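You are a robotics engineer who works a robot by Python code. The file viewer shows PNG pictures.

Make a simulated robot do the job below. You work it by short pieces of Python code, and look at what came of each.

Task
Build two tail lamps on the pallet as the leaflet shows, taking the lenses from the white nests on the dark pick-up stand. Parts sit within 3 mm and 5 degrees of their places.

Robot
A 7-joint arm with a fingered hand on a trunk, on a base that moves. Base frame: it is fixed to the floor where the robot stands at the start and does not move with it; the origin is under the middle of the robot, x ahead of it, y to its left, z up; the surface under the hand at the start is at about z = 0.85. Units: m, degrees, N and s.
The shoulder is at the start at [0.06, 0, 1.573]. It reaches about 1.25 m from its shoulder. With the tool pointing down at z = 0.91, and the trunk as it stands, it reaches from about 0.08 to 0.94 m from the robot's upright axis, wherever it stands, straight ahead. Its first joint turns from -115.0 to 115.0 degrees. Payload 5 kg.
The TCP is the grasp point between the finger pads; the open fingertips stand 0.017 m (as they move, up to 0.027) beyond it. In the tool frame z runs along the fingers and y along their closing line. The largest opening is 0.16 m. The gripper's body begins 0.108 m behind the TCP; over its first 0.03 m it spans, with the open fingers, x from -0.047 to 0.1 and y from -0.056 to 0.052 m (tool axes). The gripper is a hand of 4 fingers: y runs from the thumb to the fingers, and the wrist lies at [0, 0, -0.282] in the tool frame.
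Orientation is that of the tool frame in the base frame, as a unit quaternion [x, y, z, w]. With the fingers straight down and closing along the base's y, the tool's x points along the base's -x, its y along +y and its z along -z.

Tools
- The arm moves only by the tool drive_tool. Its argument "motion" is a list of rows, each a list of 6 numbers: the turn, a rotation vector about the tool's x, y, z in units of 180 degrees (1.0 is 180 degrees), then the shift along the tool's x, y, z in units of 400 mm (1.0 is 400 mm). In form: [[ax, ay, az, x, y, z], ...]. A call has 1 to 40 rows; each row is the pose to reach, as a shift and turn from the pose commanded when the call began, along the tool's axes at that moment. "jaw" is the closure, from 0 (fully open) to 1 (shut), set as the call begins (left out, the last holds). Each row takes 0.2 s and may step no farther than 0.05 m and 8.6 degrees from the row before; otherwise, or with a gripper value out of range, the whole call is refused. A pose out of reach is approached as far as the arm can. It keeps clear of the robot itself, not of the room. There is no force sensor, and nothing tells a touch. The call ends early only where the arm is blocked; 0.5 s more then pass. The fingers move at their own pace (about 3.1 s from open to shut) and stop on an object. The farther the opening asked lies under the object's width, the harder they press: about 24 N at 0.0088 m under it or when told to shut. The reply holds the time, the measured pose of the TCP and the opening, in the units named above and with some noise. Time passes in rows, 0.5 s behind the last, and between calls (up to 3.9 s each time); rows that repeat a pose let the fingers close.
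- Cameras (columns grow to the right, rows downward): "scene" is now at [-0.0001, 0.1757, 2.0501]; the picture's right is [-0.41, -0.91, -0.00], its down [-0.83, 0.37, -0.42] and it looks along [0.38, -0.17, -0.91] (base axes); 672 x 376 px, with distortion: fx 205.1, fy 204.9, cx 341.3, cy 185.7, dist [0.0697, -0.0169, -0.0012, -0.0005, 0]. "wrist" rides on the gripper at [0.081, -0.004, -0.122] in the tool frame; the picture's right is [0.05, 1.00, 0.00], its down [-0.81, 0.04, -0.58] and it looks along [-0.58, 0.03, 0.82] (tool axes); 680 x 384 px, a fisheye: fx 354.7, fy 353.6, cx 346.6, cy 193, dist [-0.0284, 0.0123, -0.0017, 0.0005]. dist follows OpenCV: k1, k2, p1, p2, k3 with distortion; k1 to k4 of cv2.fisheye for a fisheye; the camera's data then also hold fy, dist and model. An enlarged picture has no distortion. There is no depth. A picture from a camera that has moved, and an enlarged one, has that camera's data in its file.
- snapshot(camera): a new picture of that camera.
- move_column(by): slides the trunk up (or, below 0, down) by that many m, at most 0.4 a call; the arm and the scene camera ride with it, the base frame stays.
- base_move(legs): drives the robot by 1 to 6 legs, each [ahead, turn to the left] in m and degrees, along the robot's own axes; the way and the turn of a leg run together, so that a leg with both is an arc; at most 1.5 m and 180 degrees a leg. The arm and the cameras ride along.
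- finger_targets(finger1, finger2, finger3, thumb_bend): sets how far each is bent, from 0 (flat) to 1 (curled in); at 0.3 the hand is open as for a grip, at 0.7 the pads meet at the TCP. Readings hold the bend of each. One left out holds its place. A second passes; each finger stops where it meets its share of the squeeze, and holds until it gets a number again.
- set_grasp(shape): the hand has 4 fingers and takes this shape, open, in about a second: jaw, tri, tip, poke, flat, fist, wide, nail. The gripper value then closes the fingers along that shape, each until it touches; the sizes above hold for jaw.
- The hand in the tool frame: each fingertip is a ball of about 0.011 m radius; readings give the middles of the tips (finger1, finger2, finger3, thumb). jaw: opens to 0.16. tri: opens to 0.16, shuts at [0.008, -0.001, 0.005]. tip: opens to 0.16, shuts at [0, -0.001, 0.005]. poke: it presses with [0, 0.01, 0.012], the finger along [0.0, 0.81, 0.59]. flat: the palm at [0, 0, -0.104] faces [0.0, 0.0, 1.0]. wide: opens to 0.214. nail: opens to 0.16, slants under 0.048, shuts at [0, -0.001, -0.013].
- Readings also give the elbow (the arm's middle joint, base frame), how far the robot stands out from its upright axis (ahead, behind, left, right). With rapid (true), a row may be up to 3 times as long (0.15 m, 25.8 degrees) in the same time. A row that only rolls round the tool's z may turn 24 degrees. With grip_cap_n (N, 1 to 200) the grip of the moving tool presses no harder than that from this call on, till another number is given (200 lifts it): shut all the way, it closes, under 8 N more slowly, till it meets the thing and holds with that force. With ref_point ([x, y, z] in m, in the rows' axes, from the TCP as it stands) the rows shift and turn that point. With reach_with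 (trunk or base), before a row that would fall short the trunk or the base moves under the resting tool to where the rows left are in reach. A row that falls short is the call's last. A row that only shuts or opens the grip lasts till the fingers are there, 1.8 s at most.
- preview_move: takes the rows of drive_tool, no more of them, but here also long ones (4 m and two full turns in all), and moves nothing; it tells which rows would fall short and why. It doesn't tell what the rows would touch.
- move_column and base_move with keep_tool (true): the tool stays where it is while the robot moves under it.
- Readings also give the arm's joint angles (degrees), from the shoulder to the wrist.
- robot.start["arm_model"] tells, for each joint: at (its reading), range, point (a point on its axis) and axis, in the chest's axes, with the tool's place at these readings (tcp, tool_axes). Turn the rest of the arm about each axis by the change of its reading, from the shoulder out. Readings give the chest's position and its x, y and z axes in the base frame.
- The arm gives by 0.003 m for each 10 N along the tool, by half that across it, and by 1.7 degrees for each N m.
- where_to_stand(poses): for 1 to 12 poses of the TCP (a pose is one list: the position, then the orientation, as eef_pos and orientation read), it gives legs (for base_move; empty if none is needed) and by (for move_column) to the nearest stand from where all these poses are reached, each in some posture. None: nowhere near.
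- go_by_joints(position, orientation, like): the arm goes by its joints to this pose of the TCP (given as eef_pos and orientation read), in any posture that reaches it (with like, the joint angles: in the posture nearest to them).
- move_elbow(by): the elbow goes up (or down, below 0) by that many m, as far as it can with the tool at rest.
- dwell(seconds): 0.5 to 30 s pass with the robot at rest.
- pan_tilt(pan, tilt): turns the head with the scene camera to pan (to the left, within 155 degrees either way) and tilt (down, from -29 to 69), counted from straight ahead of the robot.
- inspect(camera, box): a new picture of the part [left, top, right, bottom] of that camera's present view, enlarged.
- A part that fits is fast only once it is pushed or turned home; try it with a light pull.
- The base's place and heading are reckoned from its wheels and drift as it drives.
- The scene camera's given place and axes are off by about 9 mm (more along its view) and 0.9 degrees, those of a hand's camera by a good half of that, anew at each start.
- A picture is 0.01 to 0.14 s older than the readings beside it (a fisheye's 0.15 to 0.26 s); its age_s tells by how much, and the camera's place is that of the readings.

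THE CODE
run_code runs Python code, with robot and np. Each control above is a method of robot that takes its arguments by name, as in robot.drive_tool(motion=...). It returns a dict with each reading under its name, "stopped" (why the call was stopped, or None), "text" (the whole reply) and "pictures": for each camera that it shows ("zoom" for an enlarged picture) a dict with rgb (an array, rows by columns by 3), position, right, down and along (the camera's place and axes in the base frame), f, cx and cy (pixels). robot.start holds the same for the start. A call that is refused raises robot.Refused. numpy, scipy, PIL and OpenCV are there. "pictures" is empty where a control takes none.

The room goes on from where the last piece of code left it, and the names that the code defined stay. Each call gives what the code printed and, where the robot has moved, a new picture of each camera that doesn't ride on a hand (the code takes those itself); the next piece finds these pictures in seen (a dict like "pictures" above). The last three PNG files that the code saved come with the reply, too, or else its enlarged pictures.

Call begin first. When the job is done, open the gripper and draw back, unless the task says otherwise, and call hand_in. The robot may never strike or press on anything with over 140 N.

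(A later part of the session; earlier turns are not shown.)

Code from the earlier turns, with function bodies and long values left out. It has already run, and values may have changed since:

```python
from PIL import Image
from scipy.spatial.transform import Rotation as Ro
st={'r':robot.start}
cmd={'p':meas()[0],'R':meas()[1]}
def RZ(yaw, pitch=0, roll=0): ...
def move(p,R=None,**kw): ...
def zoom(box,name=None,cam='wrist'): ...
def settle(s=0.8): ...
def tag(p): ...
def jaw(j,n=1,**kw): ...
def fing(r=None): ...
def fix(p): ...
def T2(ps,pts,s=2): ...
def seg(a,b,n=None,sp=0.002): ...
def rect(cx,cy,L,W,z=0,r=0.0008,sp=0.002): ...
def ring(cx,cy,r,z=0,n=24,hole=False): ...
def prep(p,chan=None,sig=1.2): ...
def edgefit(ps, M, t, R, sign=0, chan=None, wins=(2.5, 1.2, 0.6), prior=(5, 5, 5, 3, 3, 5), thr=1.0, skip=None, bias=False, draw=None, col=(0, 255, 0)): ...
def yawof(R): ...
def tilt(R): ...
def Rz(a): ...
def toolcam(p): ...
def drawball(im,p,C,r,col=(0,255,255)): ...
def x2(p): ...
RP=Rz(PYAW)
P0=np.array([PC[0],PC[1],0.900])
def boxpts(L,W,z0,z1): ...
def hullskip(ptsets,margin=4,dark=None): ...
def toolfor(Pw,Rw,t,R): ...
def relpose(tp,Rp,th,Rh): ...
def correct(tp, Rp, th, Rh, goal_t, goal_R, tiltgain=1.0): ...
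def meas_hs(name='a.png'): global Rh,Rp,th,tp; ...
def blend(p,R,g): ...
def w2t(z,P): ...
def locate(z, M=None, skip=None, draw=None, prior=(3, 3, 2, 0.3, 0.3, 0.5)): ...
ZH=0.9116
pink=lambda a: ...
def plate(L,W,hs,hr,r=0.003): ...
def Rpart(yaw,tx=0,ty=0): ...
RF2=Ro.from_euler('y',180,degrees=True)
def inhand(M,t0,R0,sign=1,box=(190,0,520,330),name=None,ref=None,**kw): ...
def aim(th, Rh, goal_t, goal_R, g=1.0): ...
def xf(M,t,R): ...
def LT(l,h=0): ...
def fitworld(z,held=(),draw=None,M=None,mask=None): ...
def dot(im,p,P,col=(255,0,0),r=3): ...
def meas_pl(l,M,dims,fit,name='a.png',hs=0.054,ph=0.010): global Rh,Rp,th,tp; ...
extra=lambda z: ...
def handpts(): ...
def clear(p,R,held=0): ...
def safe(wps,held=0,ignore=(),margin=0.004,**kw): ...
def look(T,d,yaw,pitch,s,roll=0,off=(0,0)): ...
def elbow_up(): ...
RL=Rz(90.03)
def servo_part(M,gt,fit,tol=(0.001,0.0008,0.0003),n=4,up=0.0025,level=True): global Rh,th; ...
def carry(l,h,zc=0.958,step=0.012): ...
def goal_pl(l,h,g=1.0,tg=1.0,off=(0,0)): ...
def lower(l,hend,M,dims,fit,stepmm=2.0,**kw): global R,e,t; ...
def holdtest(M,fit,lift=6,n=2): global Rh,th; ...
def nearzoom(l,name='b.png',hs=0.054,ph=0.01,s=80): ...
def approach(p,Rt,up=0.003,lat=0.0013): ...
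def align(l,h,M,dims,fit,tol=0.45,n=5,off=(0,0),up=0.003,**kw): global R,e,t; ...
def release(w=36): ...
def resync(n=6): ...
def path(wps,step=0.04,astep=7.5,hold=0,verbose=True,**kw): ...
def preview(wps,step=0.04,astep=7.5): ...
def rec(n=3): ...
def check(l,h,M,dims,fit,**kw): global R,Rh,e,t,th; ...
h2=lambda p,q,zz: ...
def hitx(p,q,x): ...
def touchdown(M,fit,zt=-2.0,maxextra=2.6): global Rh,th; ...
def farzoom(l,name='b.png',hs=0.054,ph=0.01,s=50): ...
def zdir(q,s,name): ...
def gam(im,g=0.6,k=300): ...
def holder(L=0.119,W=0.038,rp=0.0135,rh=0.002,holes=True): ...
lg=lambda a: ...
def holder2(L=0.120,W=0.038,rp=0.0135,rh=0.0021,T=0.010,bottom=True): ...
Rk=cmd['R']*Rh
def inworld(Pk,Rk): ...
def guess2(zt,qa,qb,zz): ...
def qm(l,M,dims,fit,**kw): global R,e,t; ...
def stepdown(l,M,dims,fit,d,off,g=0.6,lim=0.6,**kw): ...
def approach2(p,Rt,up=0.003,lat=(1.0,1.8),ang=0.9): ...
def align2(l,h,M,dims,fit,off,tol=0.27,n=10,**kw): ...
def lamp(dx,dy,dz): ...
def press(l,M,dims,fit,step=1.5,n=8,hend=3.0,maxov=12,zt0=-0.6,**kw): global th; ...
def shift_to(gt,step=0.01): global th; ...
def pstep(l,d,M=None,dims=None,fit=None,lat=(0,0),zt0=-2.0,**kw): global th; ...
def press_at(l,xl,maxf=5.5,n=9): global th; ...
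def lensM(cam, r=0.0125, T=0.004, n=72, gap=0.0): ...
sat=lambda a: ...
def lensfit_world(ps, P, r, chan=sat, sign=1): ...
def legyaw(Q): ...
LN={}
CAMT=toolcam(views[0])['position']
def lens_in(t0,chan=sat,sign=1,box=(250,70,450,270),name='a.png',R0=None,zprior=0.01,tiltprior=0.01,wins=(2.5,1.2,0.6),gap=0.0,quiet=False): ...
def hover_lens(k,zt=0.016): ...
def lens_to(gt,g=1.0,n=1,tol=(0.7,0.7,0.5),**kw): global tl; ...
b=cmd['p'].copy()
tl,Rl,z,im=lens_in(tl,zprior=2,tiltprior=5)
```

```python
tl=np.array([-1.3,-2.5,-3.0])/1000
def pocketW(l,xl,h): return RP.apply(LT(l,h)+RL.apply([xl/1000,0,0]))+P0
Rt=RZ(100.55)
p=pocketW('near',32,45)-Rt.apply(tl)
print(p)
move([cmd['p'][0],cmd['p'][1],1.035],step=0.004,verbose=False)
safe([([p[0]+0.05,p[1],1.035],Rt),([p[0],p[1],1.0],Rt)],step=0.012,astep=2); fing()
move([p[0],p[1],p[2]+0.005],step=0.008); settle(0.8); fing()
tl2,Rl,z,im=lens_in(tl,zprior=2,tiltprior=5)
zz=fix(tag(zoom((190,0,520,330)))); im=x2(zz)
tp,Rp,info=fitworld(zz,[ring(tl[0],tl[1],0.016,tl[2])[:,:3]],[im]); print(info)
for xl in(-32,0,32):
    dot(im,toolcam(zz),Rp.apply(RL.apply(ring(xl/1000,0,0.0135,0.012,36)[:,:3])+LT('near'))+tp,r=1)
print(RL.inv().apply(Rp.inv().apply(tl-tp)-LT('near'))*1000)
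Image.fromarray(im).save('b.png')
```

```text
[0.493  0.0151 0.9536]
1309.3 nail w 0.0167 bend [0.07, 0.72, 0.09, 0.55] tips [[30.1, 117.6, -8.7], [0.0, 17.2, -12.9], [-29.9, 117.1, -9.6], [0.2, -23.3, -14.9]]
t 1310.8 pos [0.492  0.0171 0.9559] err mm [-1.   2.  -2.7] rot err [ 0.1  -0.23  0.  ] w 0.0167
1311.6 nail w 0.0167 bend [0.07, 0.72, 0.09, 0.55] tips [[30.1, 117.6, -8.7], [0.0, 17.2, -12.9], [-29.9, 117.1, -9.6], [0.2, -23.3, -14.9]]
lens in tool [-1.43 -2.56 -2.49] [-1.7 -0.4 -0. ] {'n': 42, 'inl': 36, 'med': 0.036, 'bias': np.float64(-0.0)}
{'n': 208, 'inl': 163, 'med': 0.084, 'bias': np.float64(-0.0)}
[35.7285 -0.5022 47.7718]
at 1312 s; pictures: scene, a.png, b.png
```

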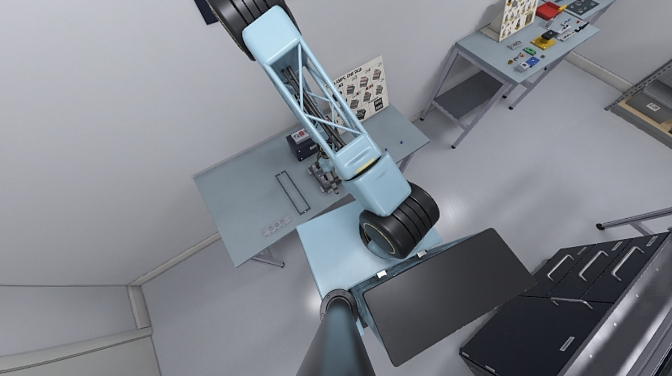

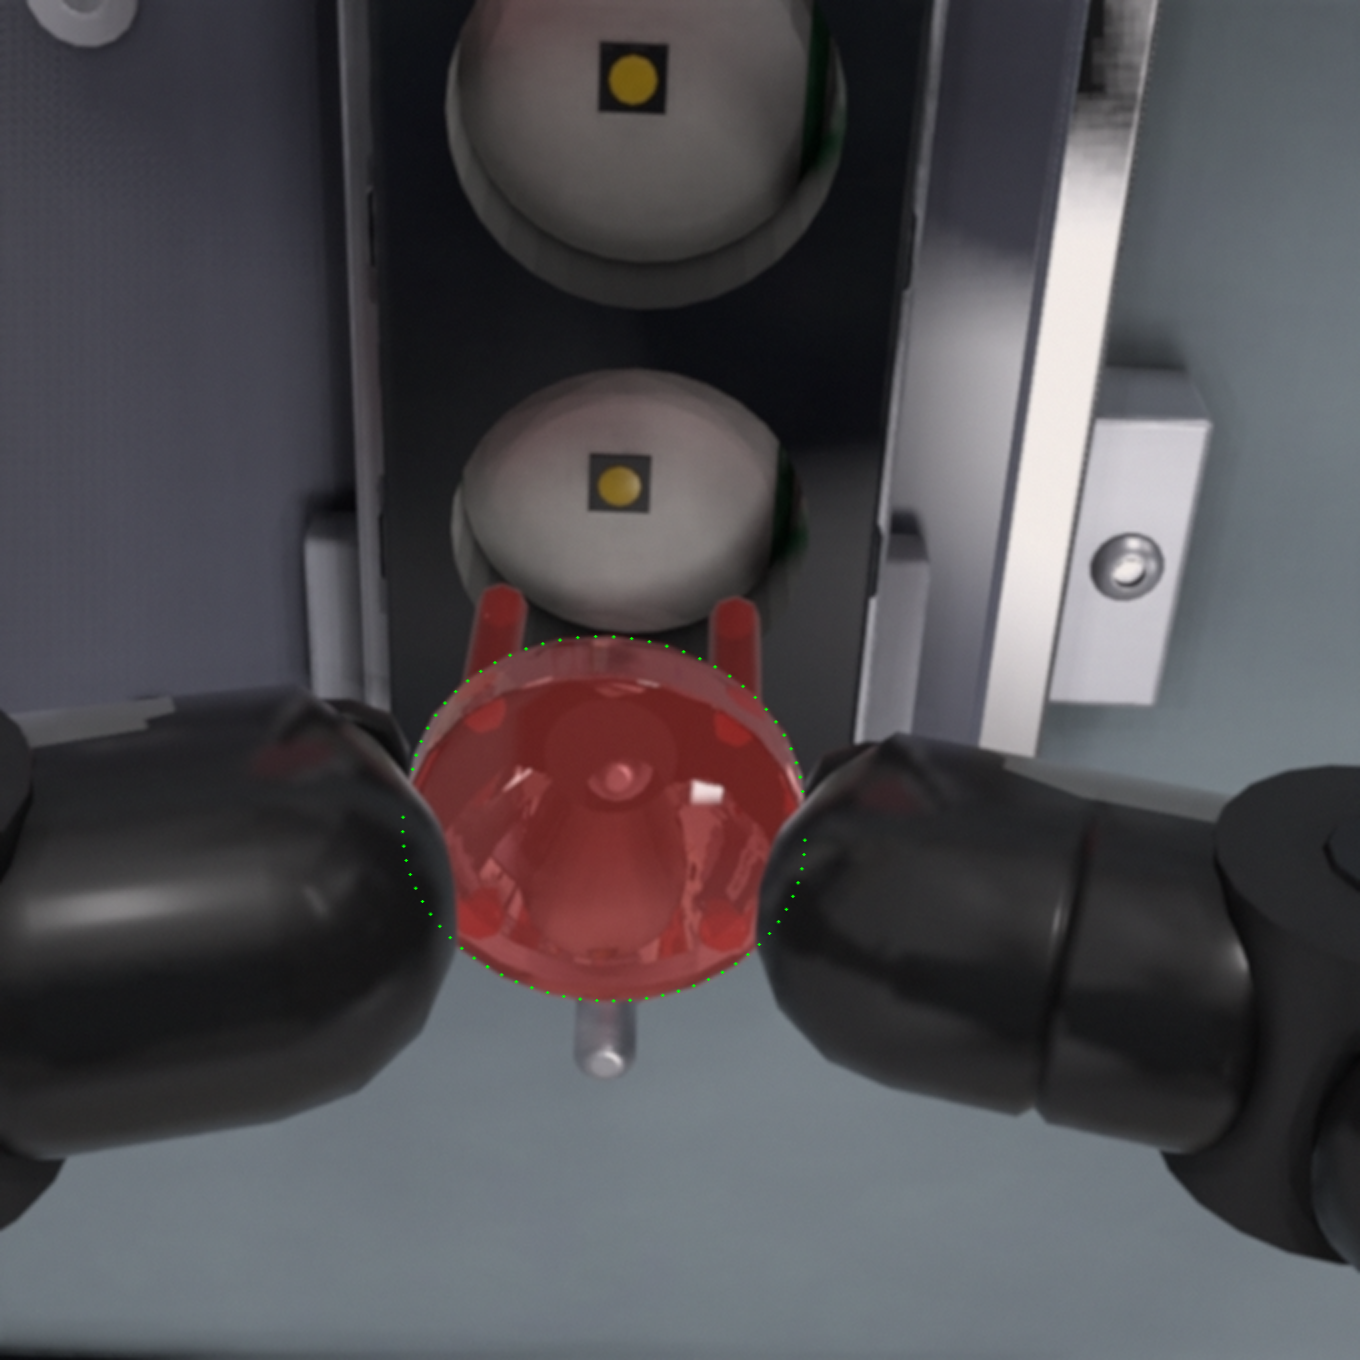

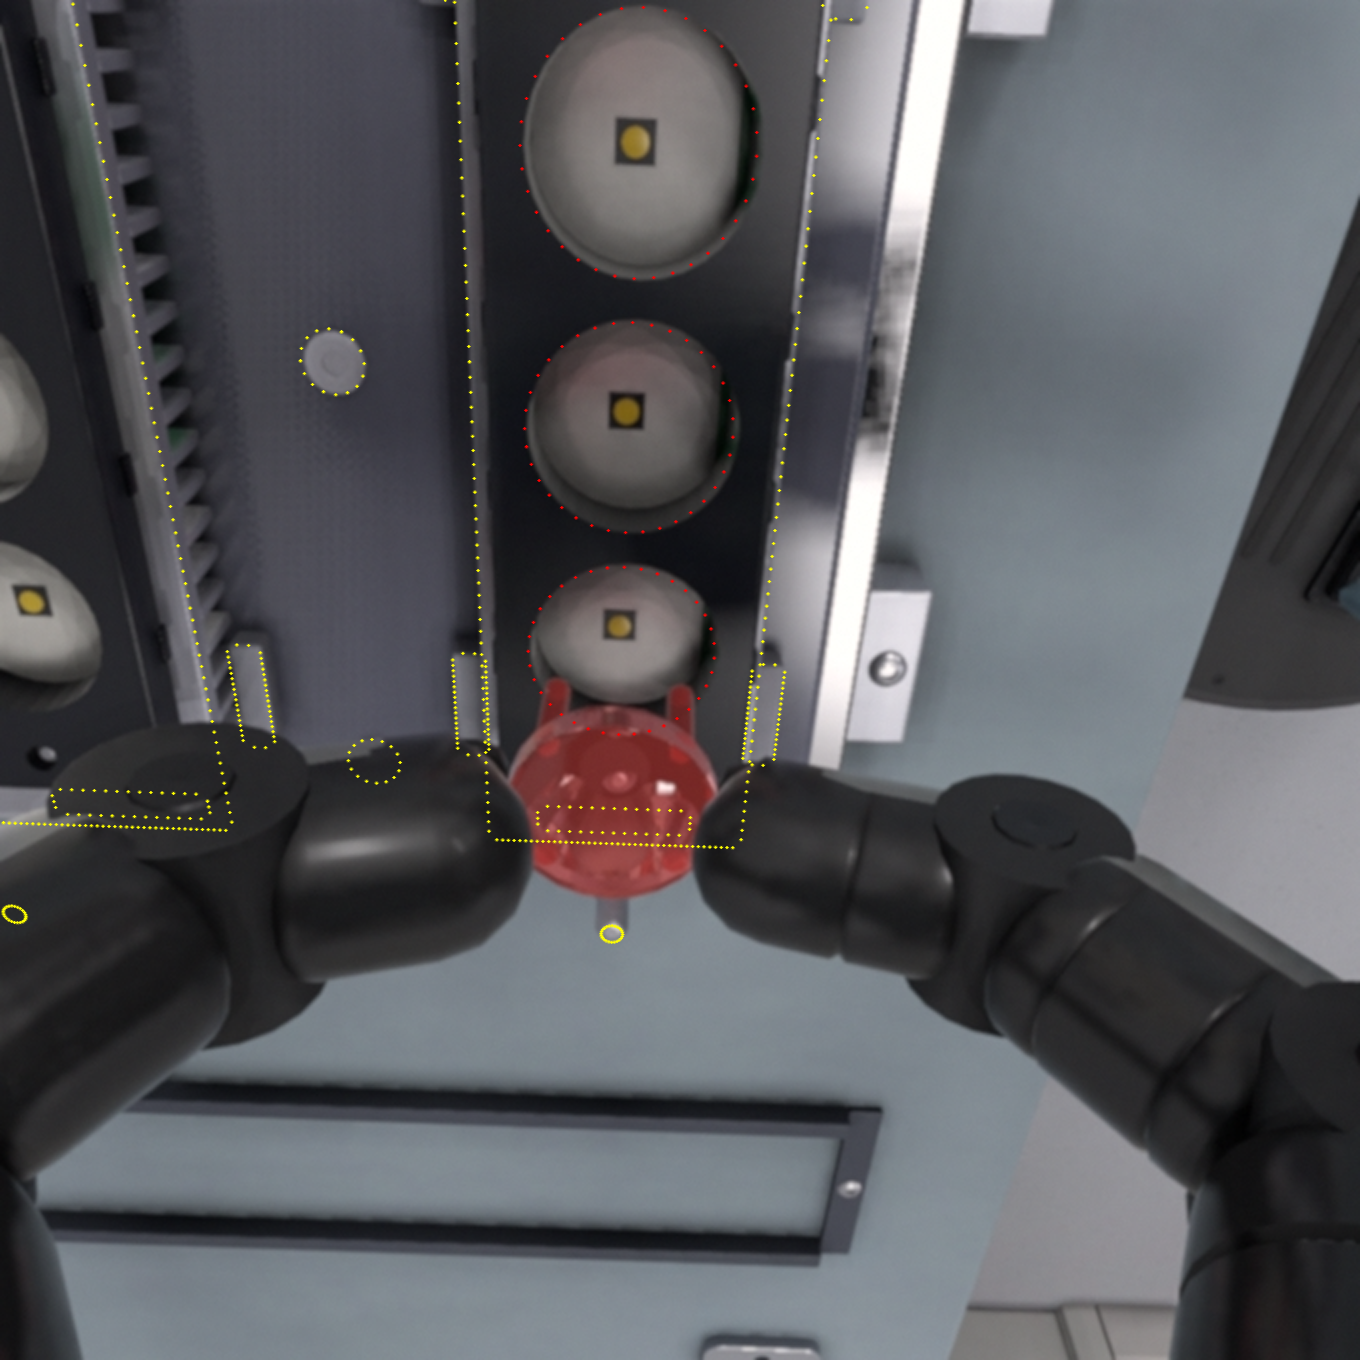

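```python
MPK=np.vstack([ring(x/1000,0,0.0135,0,48) for x in(-32,0,32)])
IPK=np.repeat([-32,0,32],48)
LH=0.016
def pk_meas(l,xl,filled=(),name='a.png',**kw):
    # lens (in tool) and holder pockets (in tool); returns lens top & feet in holder frame (mm), h above heat sink
    global tl,Rl,tk,Rk
    t2,Rl,z0,im0=lens_in(tl,zprior=0.3,tiltprior=3,name=None,quiet=True,**kw)
    zz=fix(tag(zoom((220,0,480,260)))); im=x2(zz); zt=toolcam(zz)
    tk=zz['tR'].inv().apply(pocketW(l,0,12)-zz['tp']); Rk=zz['tR'].inv()*RP*RL
    hl=np.vstack([Rl.apply(ring(0,0,0.0135,zq)[:,:3])+t2 for zq in(0,-0.004)]+[Rl.apply(ring(0,0,0.0127,-LH)[:,:3])+t2])
    tips=np.array(st['r']['fingertips'])
    def sk(p,uv,P):
        sets=[hl]+[np.vstack([Rk.apply(ring(x/1000,0,0.0138,zq)[:,:3])+tk for zq in(0.008,0.003)]) for x in filled]
        out=hullskip(sets,3)(p,uv,P); d=P-CAMT; L=np.linalg.norm(d,axis=1); d=d/L[:,None]
        for C,r in((tips[1],0.0135),(tips[3],0.0145)):
            for o in(0,0.008,0.016):
                c=C+[0,np.sign(C[1])*o,0]-CAMT; s=d@c; out|=np.sqrt(np.maximum(c@c-s*s,0))<r
        return out
    tk,Rk,info=edgefit([zt],MPK,tk,Rk,1,chan=lg,wins=(3.5,1.5,0.7),prior=(4,4,1.5,.1,.1,.5),skip=sk,draw=[im],thr=0.6)
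    top=Rk.inv().apply(t2-tk)*1000-[xl,0,-12]; foot=Rk.inv().apply(t2+Rl.apply([0,0,-LH])-tk)*1000-[xl,0,-12]
    dot(im,zt,Rl.apply([[sx*0.00775,sy*0.00775,-LH] for sx in(1,-1) for sy in(1,-1)])+t2,(0,255,255),2)
    dot(im,zt,Rl.apply(ring(0,0,0.013,0,36)[:,:3])+t2,(255,255,0),1)
    if name: Image.fromarray(im).save(name)
    print('top',top.round(2),'foot',foot.round(2),'| tool',(t2*1000).round(2),np.degrees((Rl*RF2.inv()).as_rotvec()).round(1),'yaw %.1f'%np.degrees((Rk*RF2.inv()).as_rotvec()[2]),info['n'],info['inl'],info['med'],'cmd h %.1f'%((cmd['p'][2]-ZH)*1000))
    return top,foot
top,foot=pk_meas('near',32,name=None)
move(cmd['p']+lamp(-top[0],-top[1],34-top[2]),step=0.005,verbose=False); settle(0.6)
top,foot=pk_meas('near',32)
```

```text
top [ 3.66 -0.79 47.65] foot [ 3.66 -0.4  31.65] | tool [-1.19 -2.58 -2.88] [-1.7  0.  -0. ] yaw -0.4 97 52 0.158 cmd h 47.0
top [ 0.05  0.12 34.36] foot [-0.02  0.46 18.36] | tool [-1.26 -2.53 -2.88] [-1.4  0.3 -0. ] yaw -0.3 107 59 0.157 cmd h 33.4
at 1313 s; pictures: scene, a.png
```

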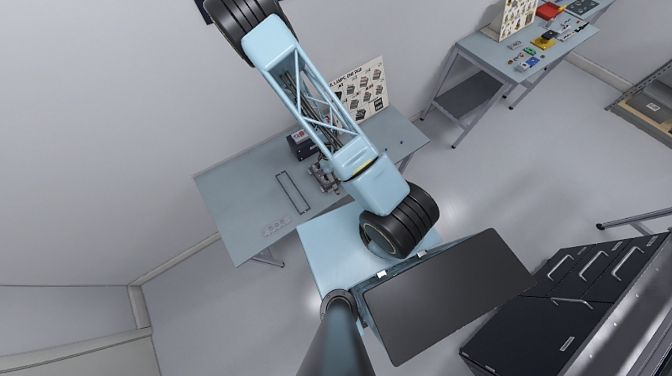

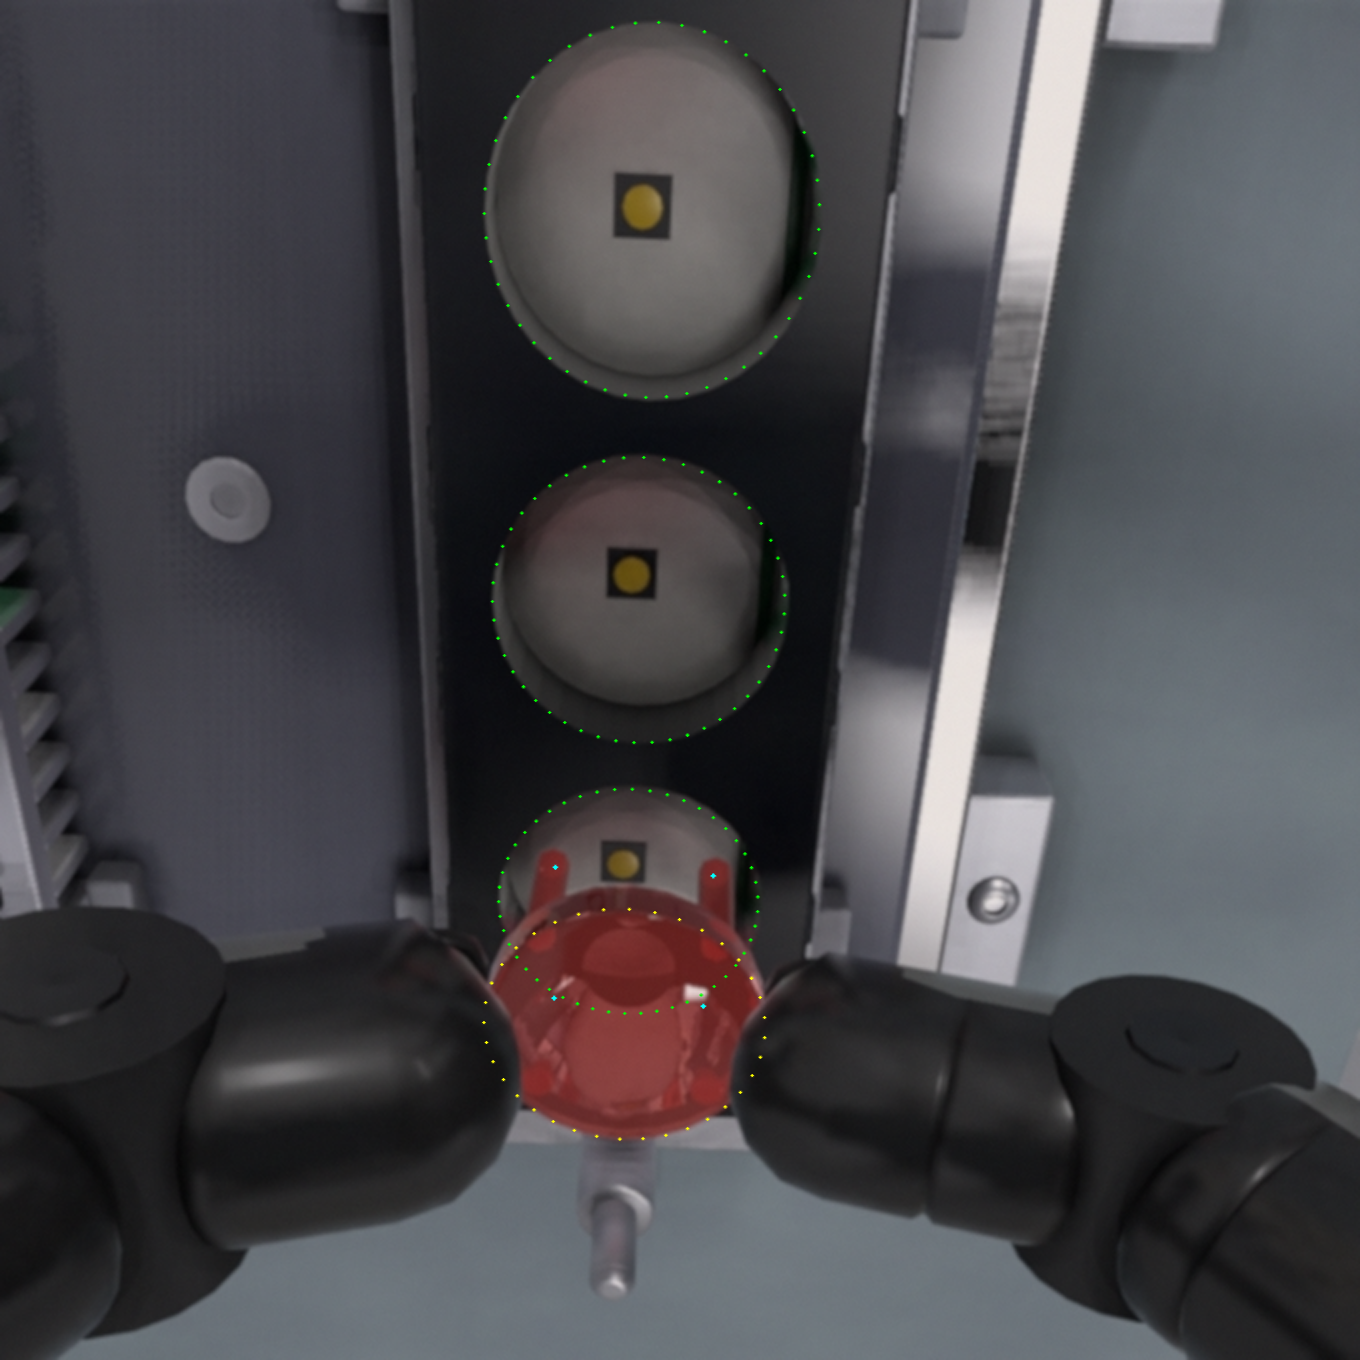

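```python
MPK=np.vstack([ring(x/1000,0,0.01365,0,48) for x in(-32,0,32)])
def pk_step(l,xl,d,g=0.7,lim=0.7,**kw):
    global top,foot
    c=np.clip(-(0.35*top[:2]+0.65*foot[:2])*g,-lim,lim)
    move(cmd['p']+lamp(c[0],c[1],-d),step=0.003,verbose=False); settle(0.5)
    top,foot=pk_meas(l,xl,**kw)
pk_step('near',32,4.5,name=None)
pk_step('near',32,3.5,name=None)
pk_step('near',32,3.5)
```

```text
top [ 0.83 -0.92 30.77] foot [ 0.77 -0.62 14.78] | tool [-1.26 -2.53 -2.92] [-1.3  0.3 -0. ] yaw -0.5 103 102 0.079 cmd h 28.9
top [ 0.15 -0.67 26.91] foot [ 0.19 -0.29 10.92] | tool [-1.24 -2.54 -2.92] [-1.5 -0.1 -0. ] yaw -0.6 90 88 0.059 cmd h 25.4
top [ 1.24  0.36 22.8 ] foot [-0.6   0.69  6.91] | tool [-3.07 -2.47 -2.73] [-1.3  6.6  0. ] yaw -0.3 86 84 0.053 cmd h 21.9
at 1317 s; pictures: scene, a.png
```

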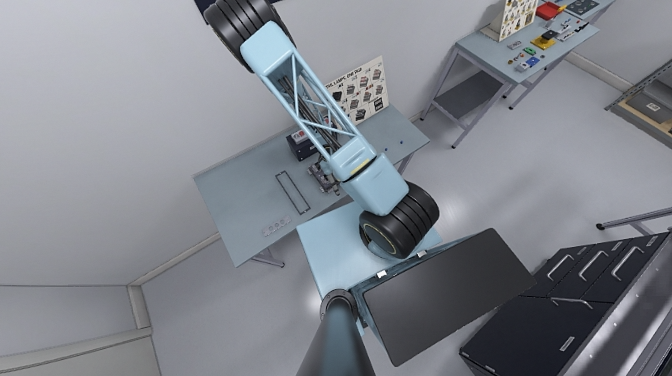

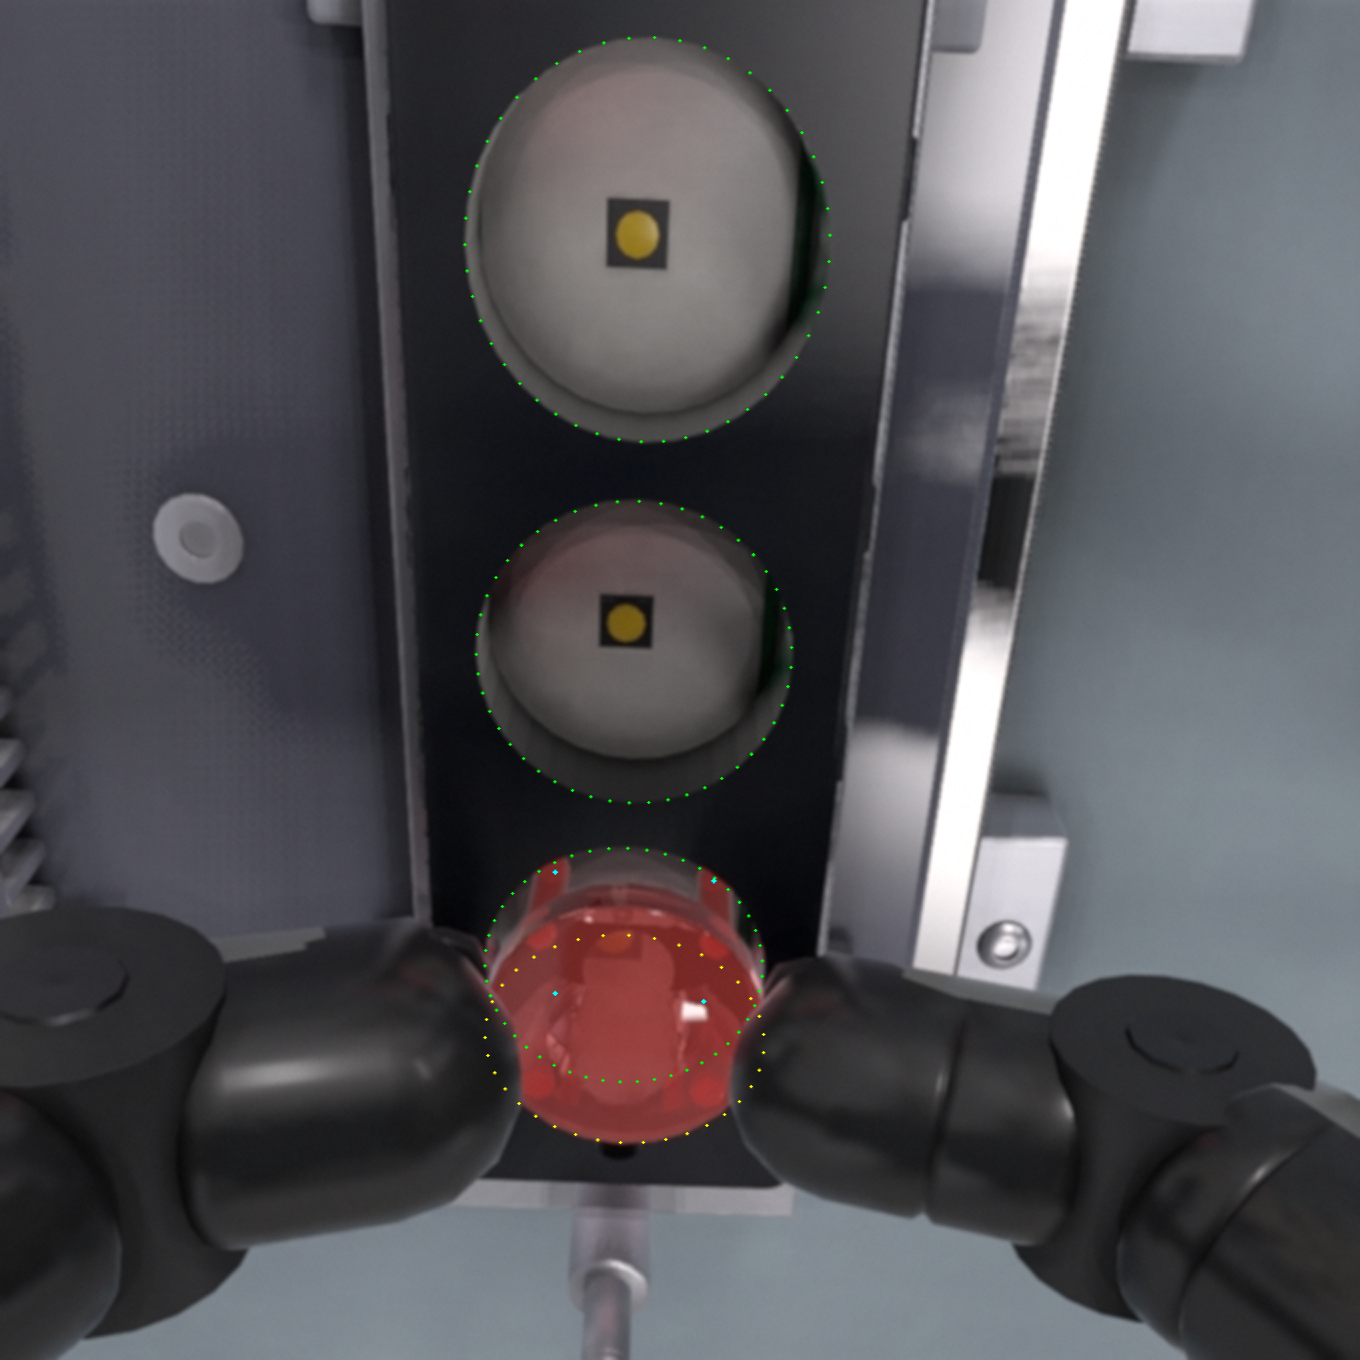

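```python
def pk_meas(l,xl,filled=(),name='a.png',refit=False,**kw):
    global tl,Rl,tk,Rk
    if refit: tl,Rl,z0,im0=lens_in(tl,zprior=0.3,tiltprior=2,name=None,quiet=True,**kw)
    t2=tl
    zz=fix(tag(zoom((220,0,480,260)))); im=x2(zz); zt=toolcam(zz)
    tk=zz['tR'].inv().apply(pocketW(l,0,12)-zz['tp']); Rk=zz['tR'].inv()*RP*RL
    hl=np.vstack([Rl.apply(ring(0,0,0.0135,zq)[:,:3])+t2 for zq in(0,-0.004)]+[Rl.apply(ring(0,0,0.0127,-LH)[:,:3])+t2])
    tips=np.array(st['r']['fingertips'])
    def sk(p,uv,P):
        sets=[hl]+[np.vstack([Rk.apply(ring(x/1000,0,0.0138,zq)[:,:3])+tk for zq in(0.008,0.003)]) for x in filled]
        out=hullskip(sets,3)(p,uv,P); d=P-CAMT; L=np.linalg.norm(d,axis=1); d=d/L[:,None]
        for C,r in((tips[1],0.0135),(tips[3],0.0145)):
            for o in(0,0.008,0.016):
                c=C+[0,np.sign(C[1])*o,0]-CAMT; s=d@c; out|=np.sqrt(np.maximum(c@c-s*s,0))<r
        return out
    tk,Rk,info=edgefit([zt],MPK,tk,Rk,1,chan=lg,wins=(3.5,1.5,0.7),prior=(4,4,1.5,.1,.1,.5),skip=sk,draw=[im],thr=0.6)
    top=Rk.inv().apply(t2-tk)*1000-[xl,0,-12]; foot=Rk.inv().apply(t2+Rl.apply([0,0,-LH])-tk)*1000-[xl,0,-12]
    dot(im,zt,Rl.apply([[sx*0.00775,sy*0.00775,-LH] for sx in(1,-1) for sy in(1,-1)])+t2,(0,255,255),2)
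    dot(im,zt,Rl.apply(ring(0,0,0.013,0,36)[:,:3])+t2,(255,255,0),1)
    if name: Image.fromarray(im).save(name)
    print('top',top.round(2),'foot',foot.round(2),'| tool',(t2*1000).round(2),np.degrees((Rl*RF2.inv()).as_rotvec()).round(1),'yaw %.1f'%np.degrees((Rk*RF2.inv()).as_rotvec()[2]),info['n'],info['inl'],info['med'],'cmd h %.1f'%((cmd['p'][2]-ZH)*1000),(tips[[1,3],1:]*1000).round(1).tolist())
    return top,foot
tl=np.array([-1.25,-2.53,-2.9])/1000; Rl=Ro.from_rotvec(np.radians([-1.4,0.1,0]))*RF2
top,foot=pk_meas('near',32,name=None)
pk_step('near',32,2.5,name=None)
pk_step('near',32,1.5)
```

```text
top [-0.58  0.27 22.97] foot [-0.6   0.6   6.97] | tool [-1.25 -2.53 -2.9 ] [-1.4  0.1  0. ] yaw -0.4 84 82 0.051 cmd h 21.9 [[17.2, -12.9], [-23.3, -14.9]]
top [-0.3   0.07 20.41] foot [-0.34  0.4   4.41] | tool [-1.25 -2.53 -2.9 ] [-1.4  0.1  0. ] yaw -0.4 83 81 0.055 cmd h 19.4 [[17.2, -12.9], [-23.3, -14.9]]
top [-0.22 -0.02 19.28] foot [-0.27  0.32  3.28] | tool [-1.25 -2.53 -2.9 ] [-1.4  0.1  0. ] yaw -0.4 83 81 0.053 cmd h 17.9 [[17.2, -12.9], [-23.3, -14.9]]
at 1319 s; pictures: scene, a.png
```

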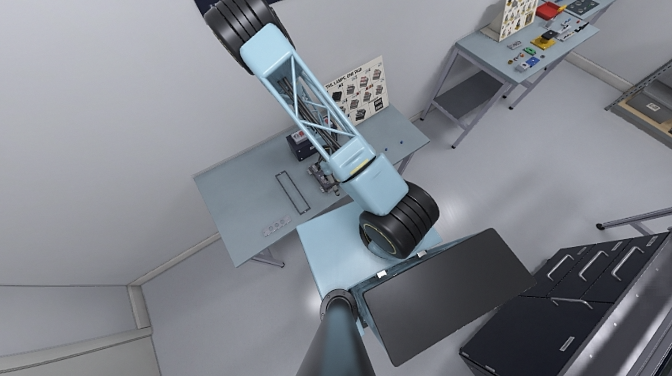

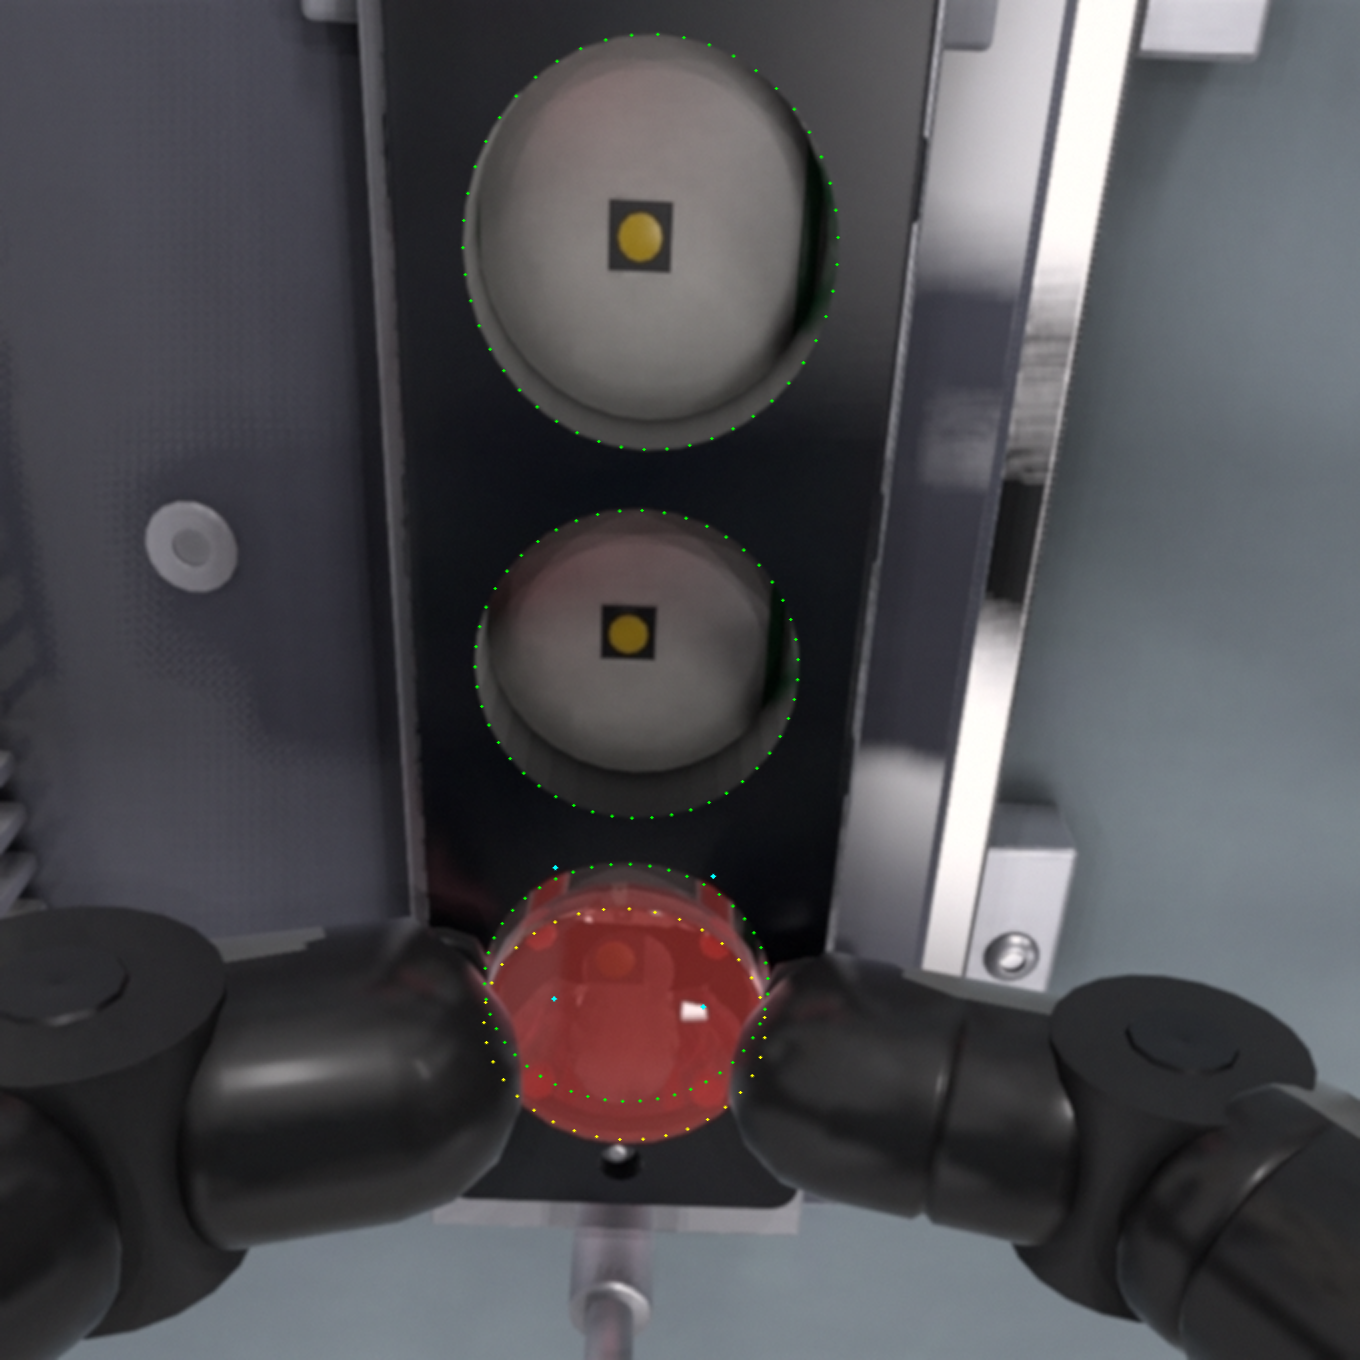

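```python
pk_step('near',32,1.3,g=0,name=None)
jaw(1-34/160,2,grip_cap_n=1.5); settle(0.6); fing()
move(cmd['p']+[0,0,0.006],step=0.003,verbose=False); settle(0.6)
def lens_placed(l,xl,filled=(),name='a.png',chan=sat,sign=1):
    zz=fix(tag(zoom((220,0,480,260)))); im=x2(zz); zt=toolcam(zz)
    tk=zz['tR'].inv().apply(pocketW(l,0,12)-zz['tp']); Rk=zz['tR'].inv()*RP*RL
    def sk(p,uv,P): return hullskip([np.vstack([Rk.apply(ring(x/1000,0,0.0145,zq)[:,:3])+tk for zq in(0.008,0.003)]) for x in filled],3)(p,uv,P)
    if len(filled)<3: tk,Rk,info=edgefit([zt],MPK,tk,Rk,1,chan=lg,wins=(3.5,1.5,0.7),prior=(4,4,1.5,.1,.1,.5),skip=sk,draw=[im],thr=0.6)
    t0=Rk.apply([xl/1000,0,0.0072])+tk
    t,R,z,i2=lens_in(t0,zprior=1,tiltprior=0.01,name=None,quiet=True,chan=chan,sign=sign,wins=(1.5,1,0.6))
    dot(im,zt,R.apply(ring(0,0,0.013,0,36)[:,:3])+t,(255,255,0),1)
    print('lens in pocket',(Rk.inv().apply(t-tk)*1000-[xl,0,-12]).round(2))
    if name: Image.fromarray(im).save(name)
move(cmd['p']+[0,0,0.012],step=0.006,verbose=False); settle(0.6)
lens_placed('near',32,filled=(32,))
```

```text
top [-0.06 -0.27 18.19] foot [-0.07  0.04  2.19] | tool [-1.25 -2.53 -2.9 ] [-1.4  0.1  0. ] yaw -0.4 81 79 0.046 cmd h 16.6 [[17.2, -12.9], [-23.3, -14.9]]
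1322.5 nail w 0.0334 bend [0.04, 0.66, 0.02, 0.52] tips [[30.3, 120.2, -11.0], [-0.2, 27.1, -10.7], [-30.2, 124.0, -15.3], [0.0, -29.8, -12.8]]
lens in pocket [ 0.03 -0.07 18.19]
at 1325 s; pictures: scene, a.png
```

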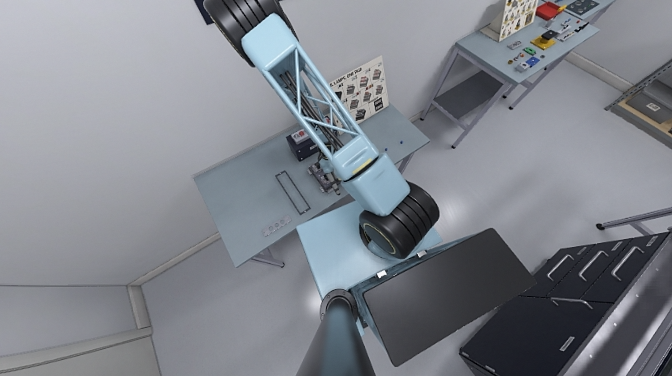

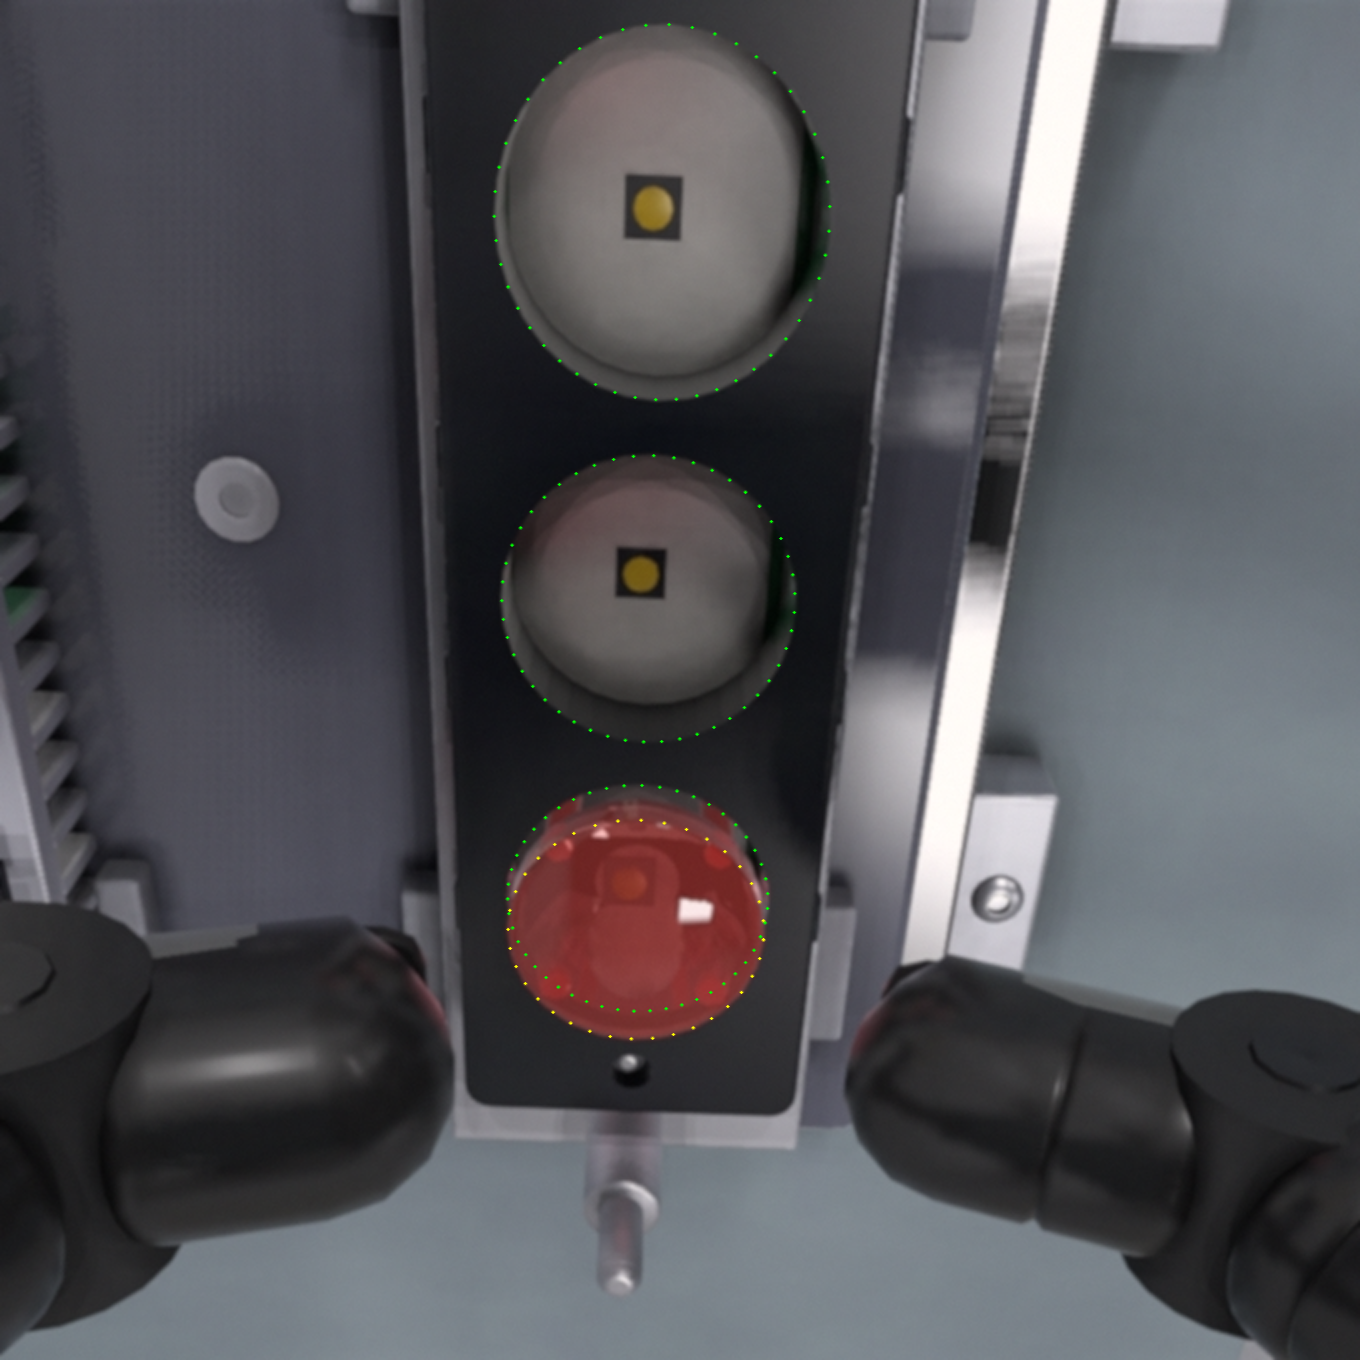

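```python
def goto_lens(k,**kw):
    global tl
    p,Rt=hover_lens(k)
    move([cmd['p'][0],cmd['p'][1],1.0],step=0.02,verbose=False)
    safe([([cmd['p'][0]+0.03,cmd['p'][1],1.045],cmd['R']),([p[0],p[1],1.045],Rt)],step=0.025,astep=4)
    safe([(p,Rt)],ignore=('stand',),step=0.01); settle(0.7); fing(); print(st['r']['joint angles'])
    t0=cmd['R'].inv().apply(LN[k]['P']-cmd['p'])
    tl,Rl,z,im=lens_in(t0,**kw); print('prior',(t0*1000).round(1))
goto_lens('clear',chan=None,sign=0,zprior=2)
```

```text
1331.5 nail w 0.0334 bend [0.02, 0.66, 0.02, 0.52] tips [[29.9, 124.7, -14.3], [-0.2, 27.5, -11.2], [-30.2, 124.0, -15.3], [0.0, -29.8, -12.8]]
[-30.9, 62.8, -32.7, 94.8, -129.2, -38.5, -57.5]
lens in tool [-1.83 -1.71 17.91] [ 0.  0. -0.] {'n': 63, 'inl': 48, 'med': 0.078, 'bias': np.float64(-0.0)}
prior [ 0.  -1.3 16. ]
at 1331 s; pictures: scene, a.png
```

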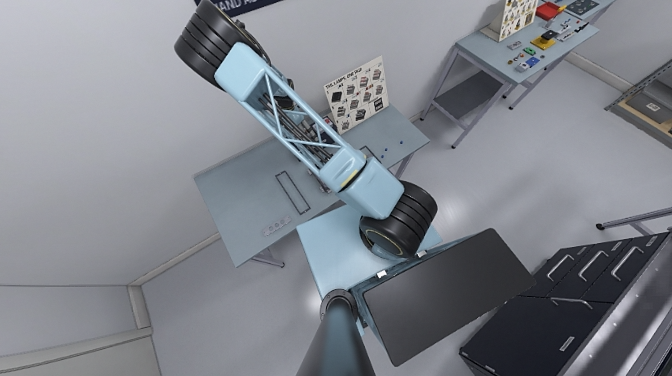

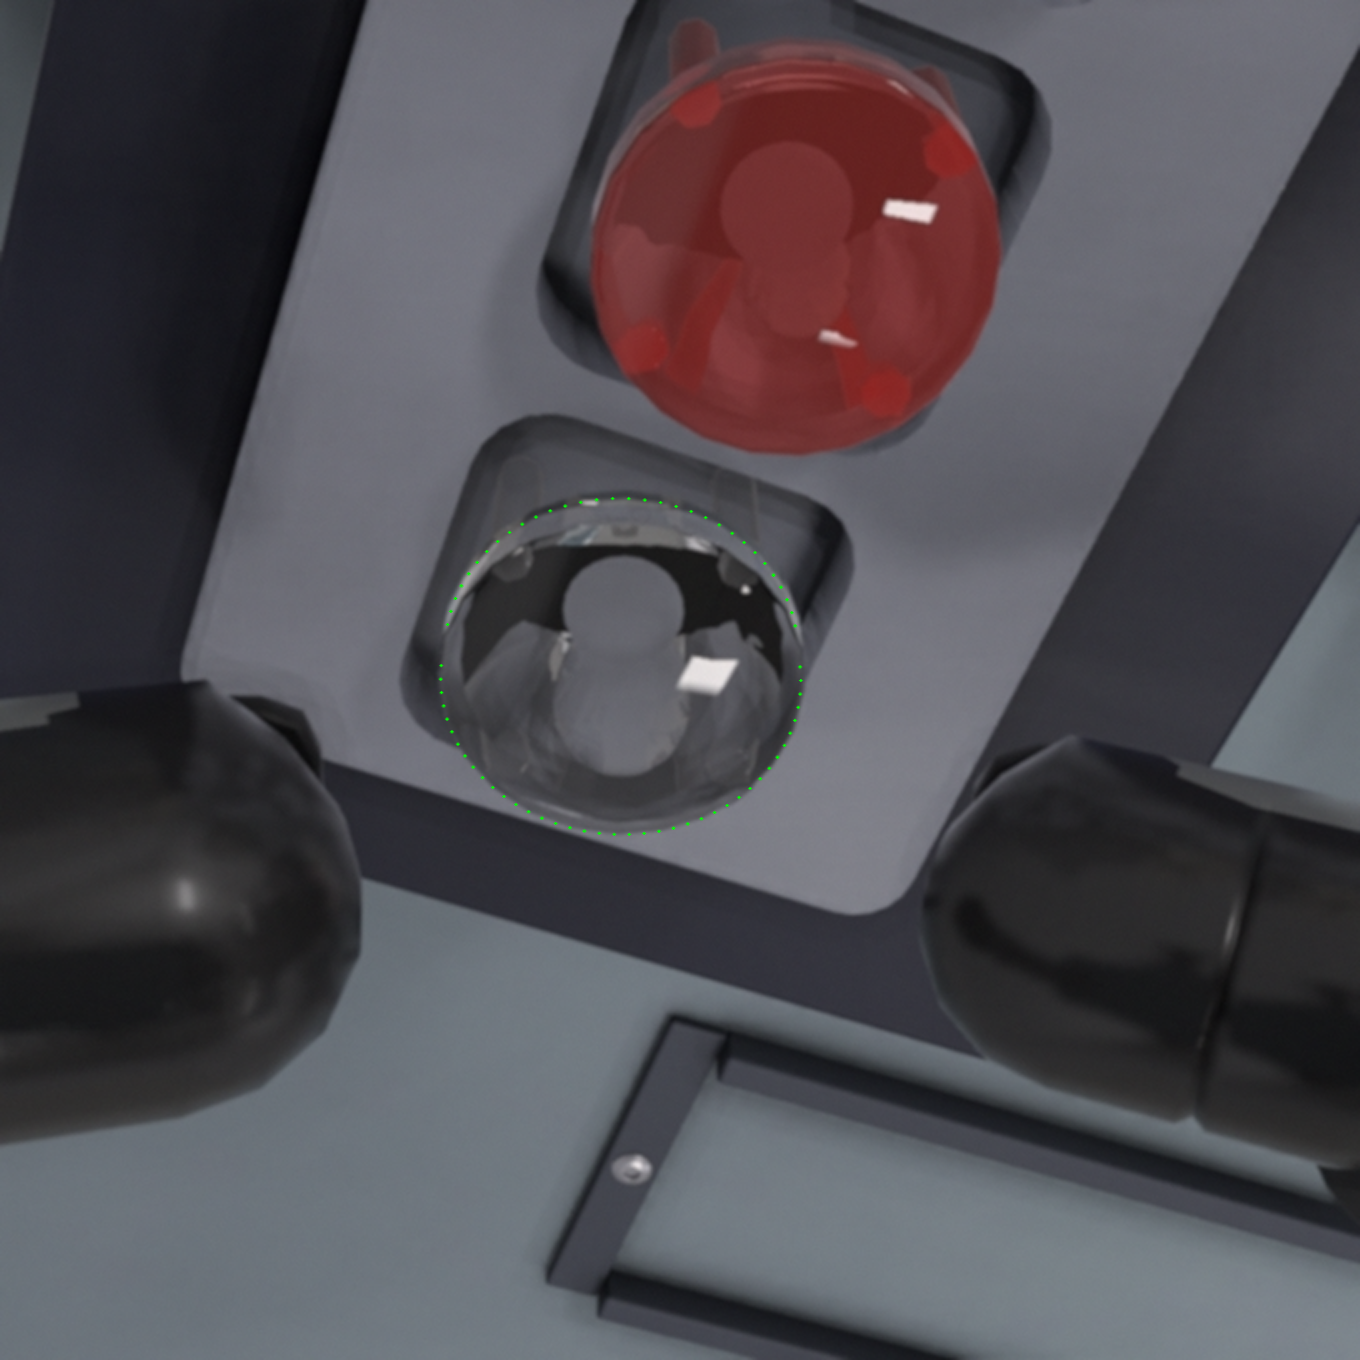

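```python
z,im=lens_to([0,-1.3,3],chan=None,sign=0,name=None,wins=(2,1,0.6)); print(cmd['p'])
z,im=lens_to([0,-1.6,-4.0],n=2,chan=None,sign=0,wins=(1.6,1,0.6)); print(cmd['p'])
```

```text
lens in tool [-0.04 -1.77  2.86] [ 0.  0. -0.] {'n': 67, 'inl': 53, 'med': 0.061, 'bias': np.float64(0.0)}
[0.7515 0.0969 1.0047]
lens in tool [ 0.1  -0.79 -3.92] [ 0.  0. -0.] {'n': 69, 'inl': 52, 'med': 0.065, 'bias': np.float64(0.0)}
lens in tool [ 0.22 -0.29 -3.32] [ 0.  0. -0.] {'n': 69, 'inl': 52, 'med': 0.062, 'bias': np.float64(0.0)}
[0.7513 0.0967 0.9978]
at 1336 s; pictures: scene, a.png
```

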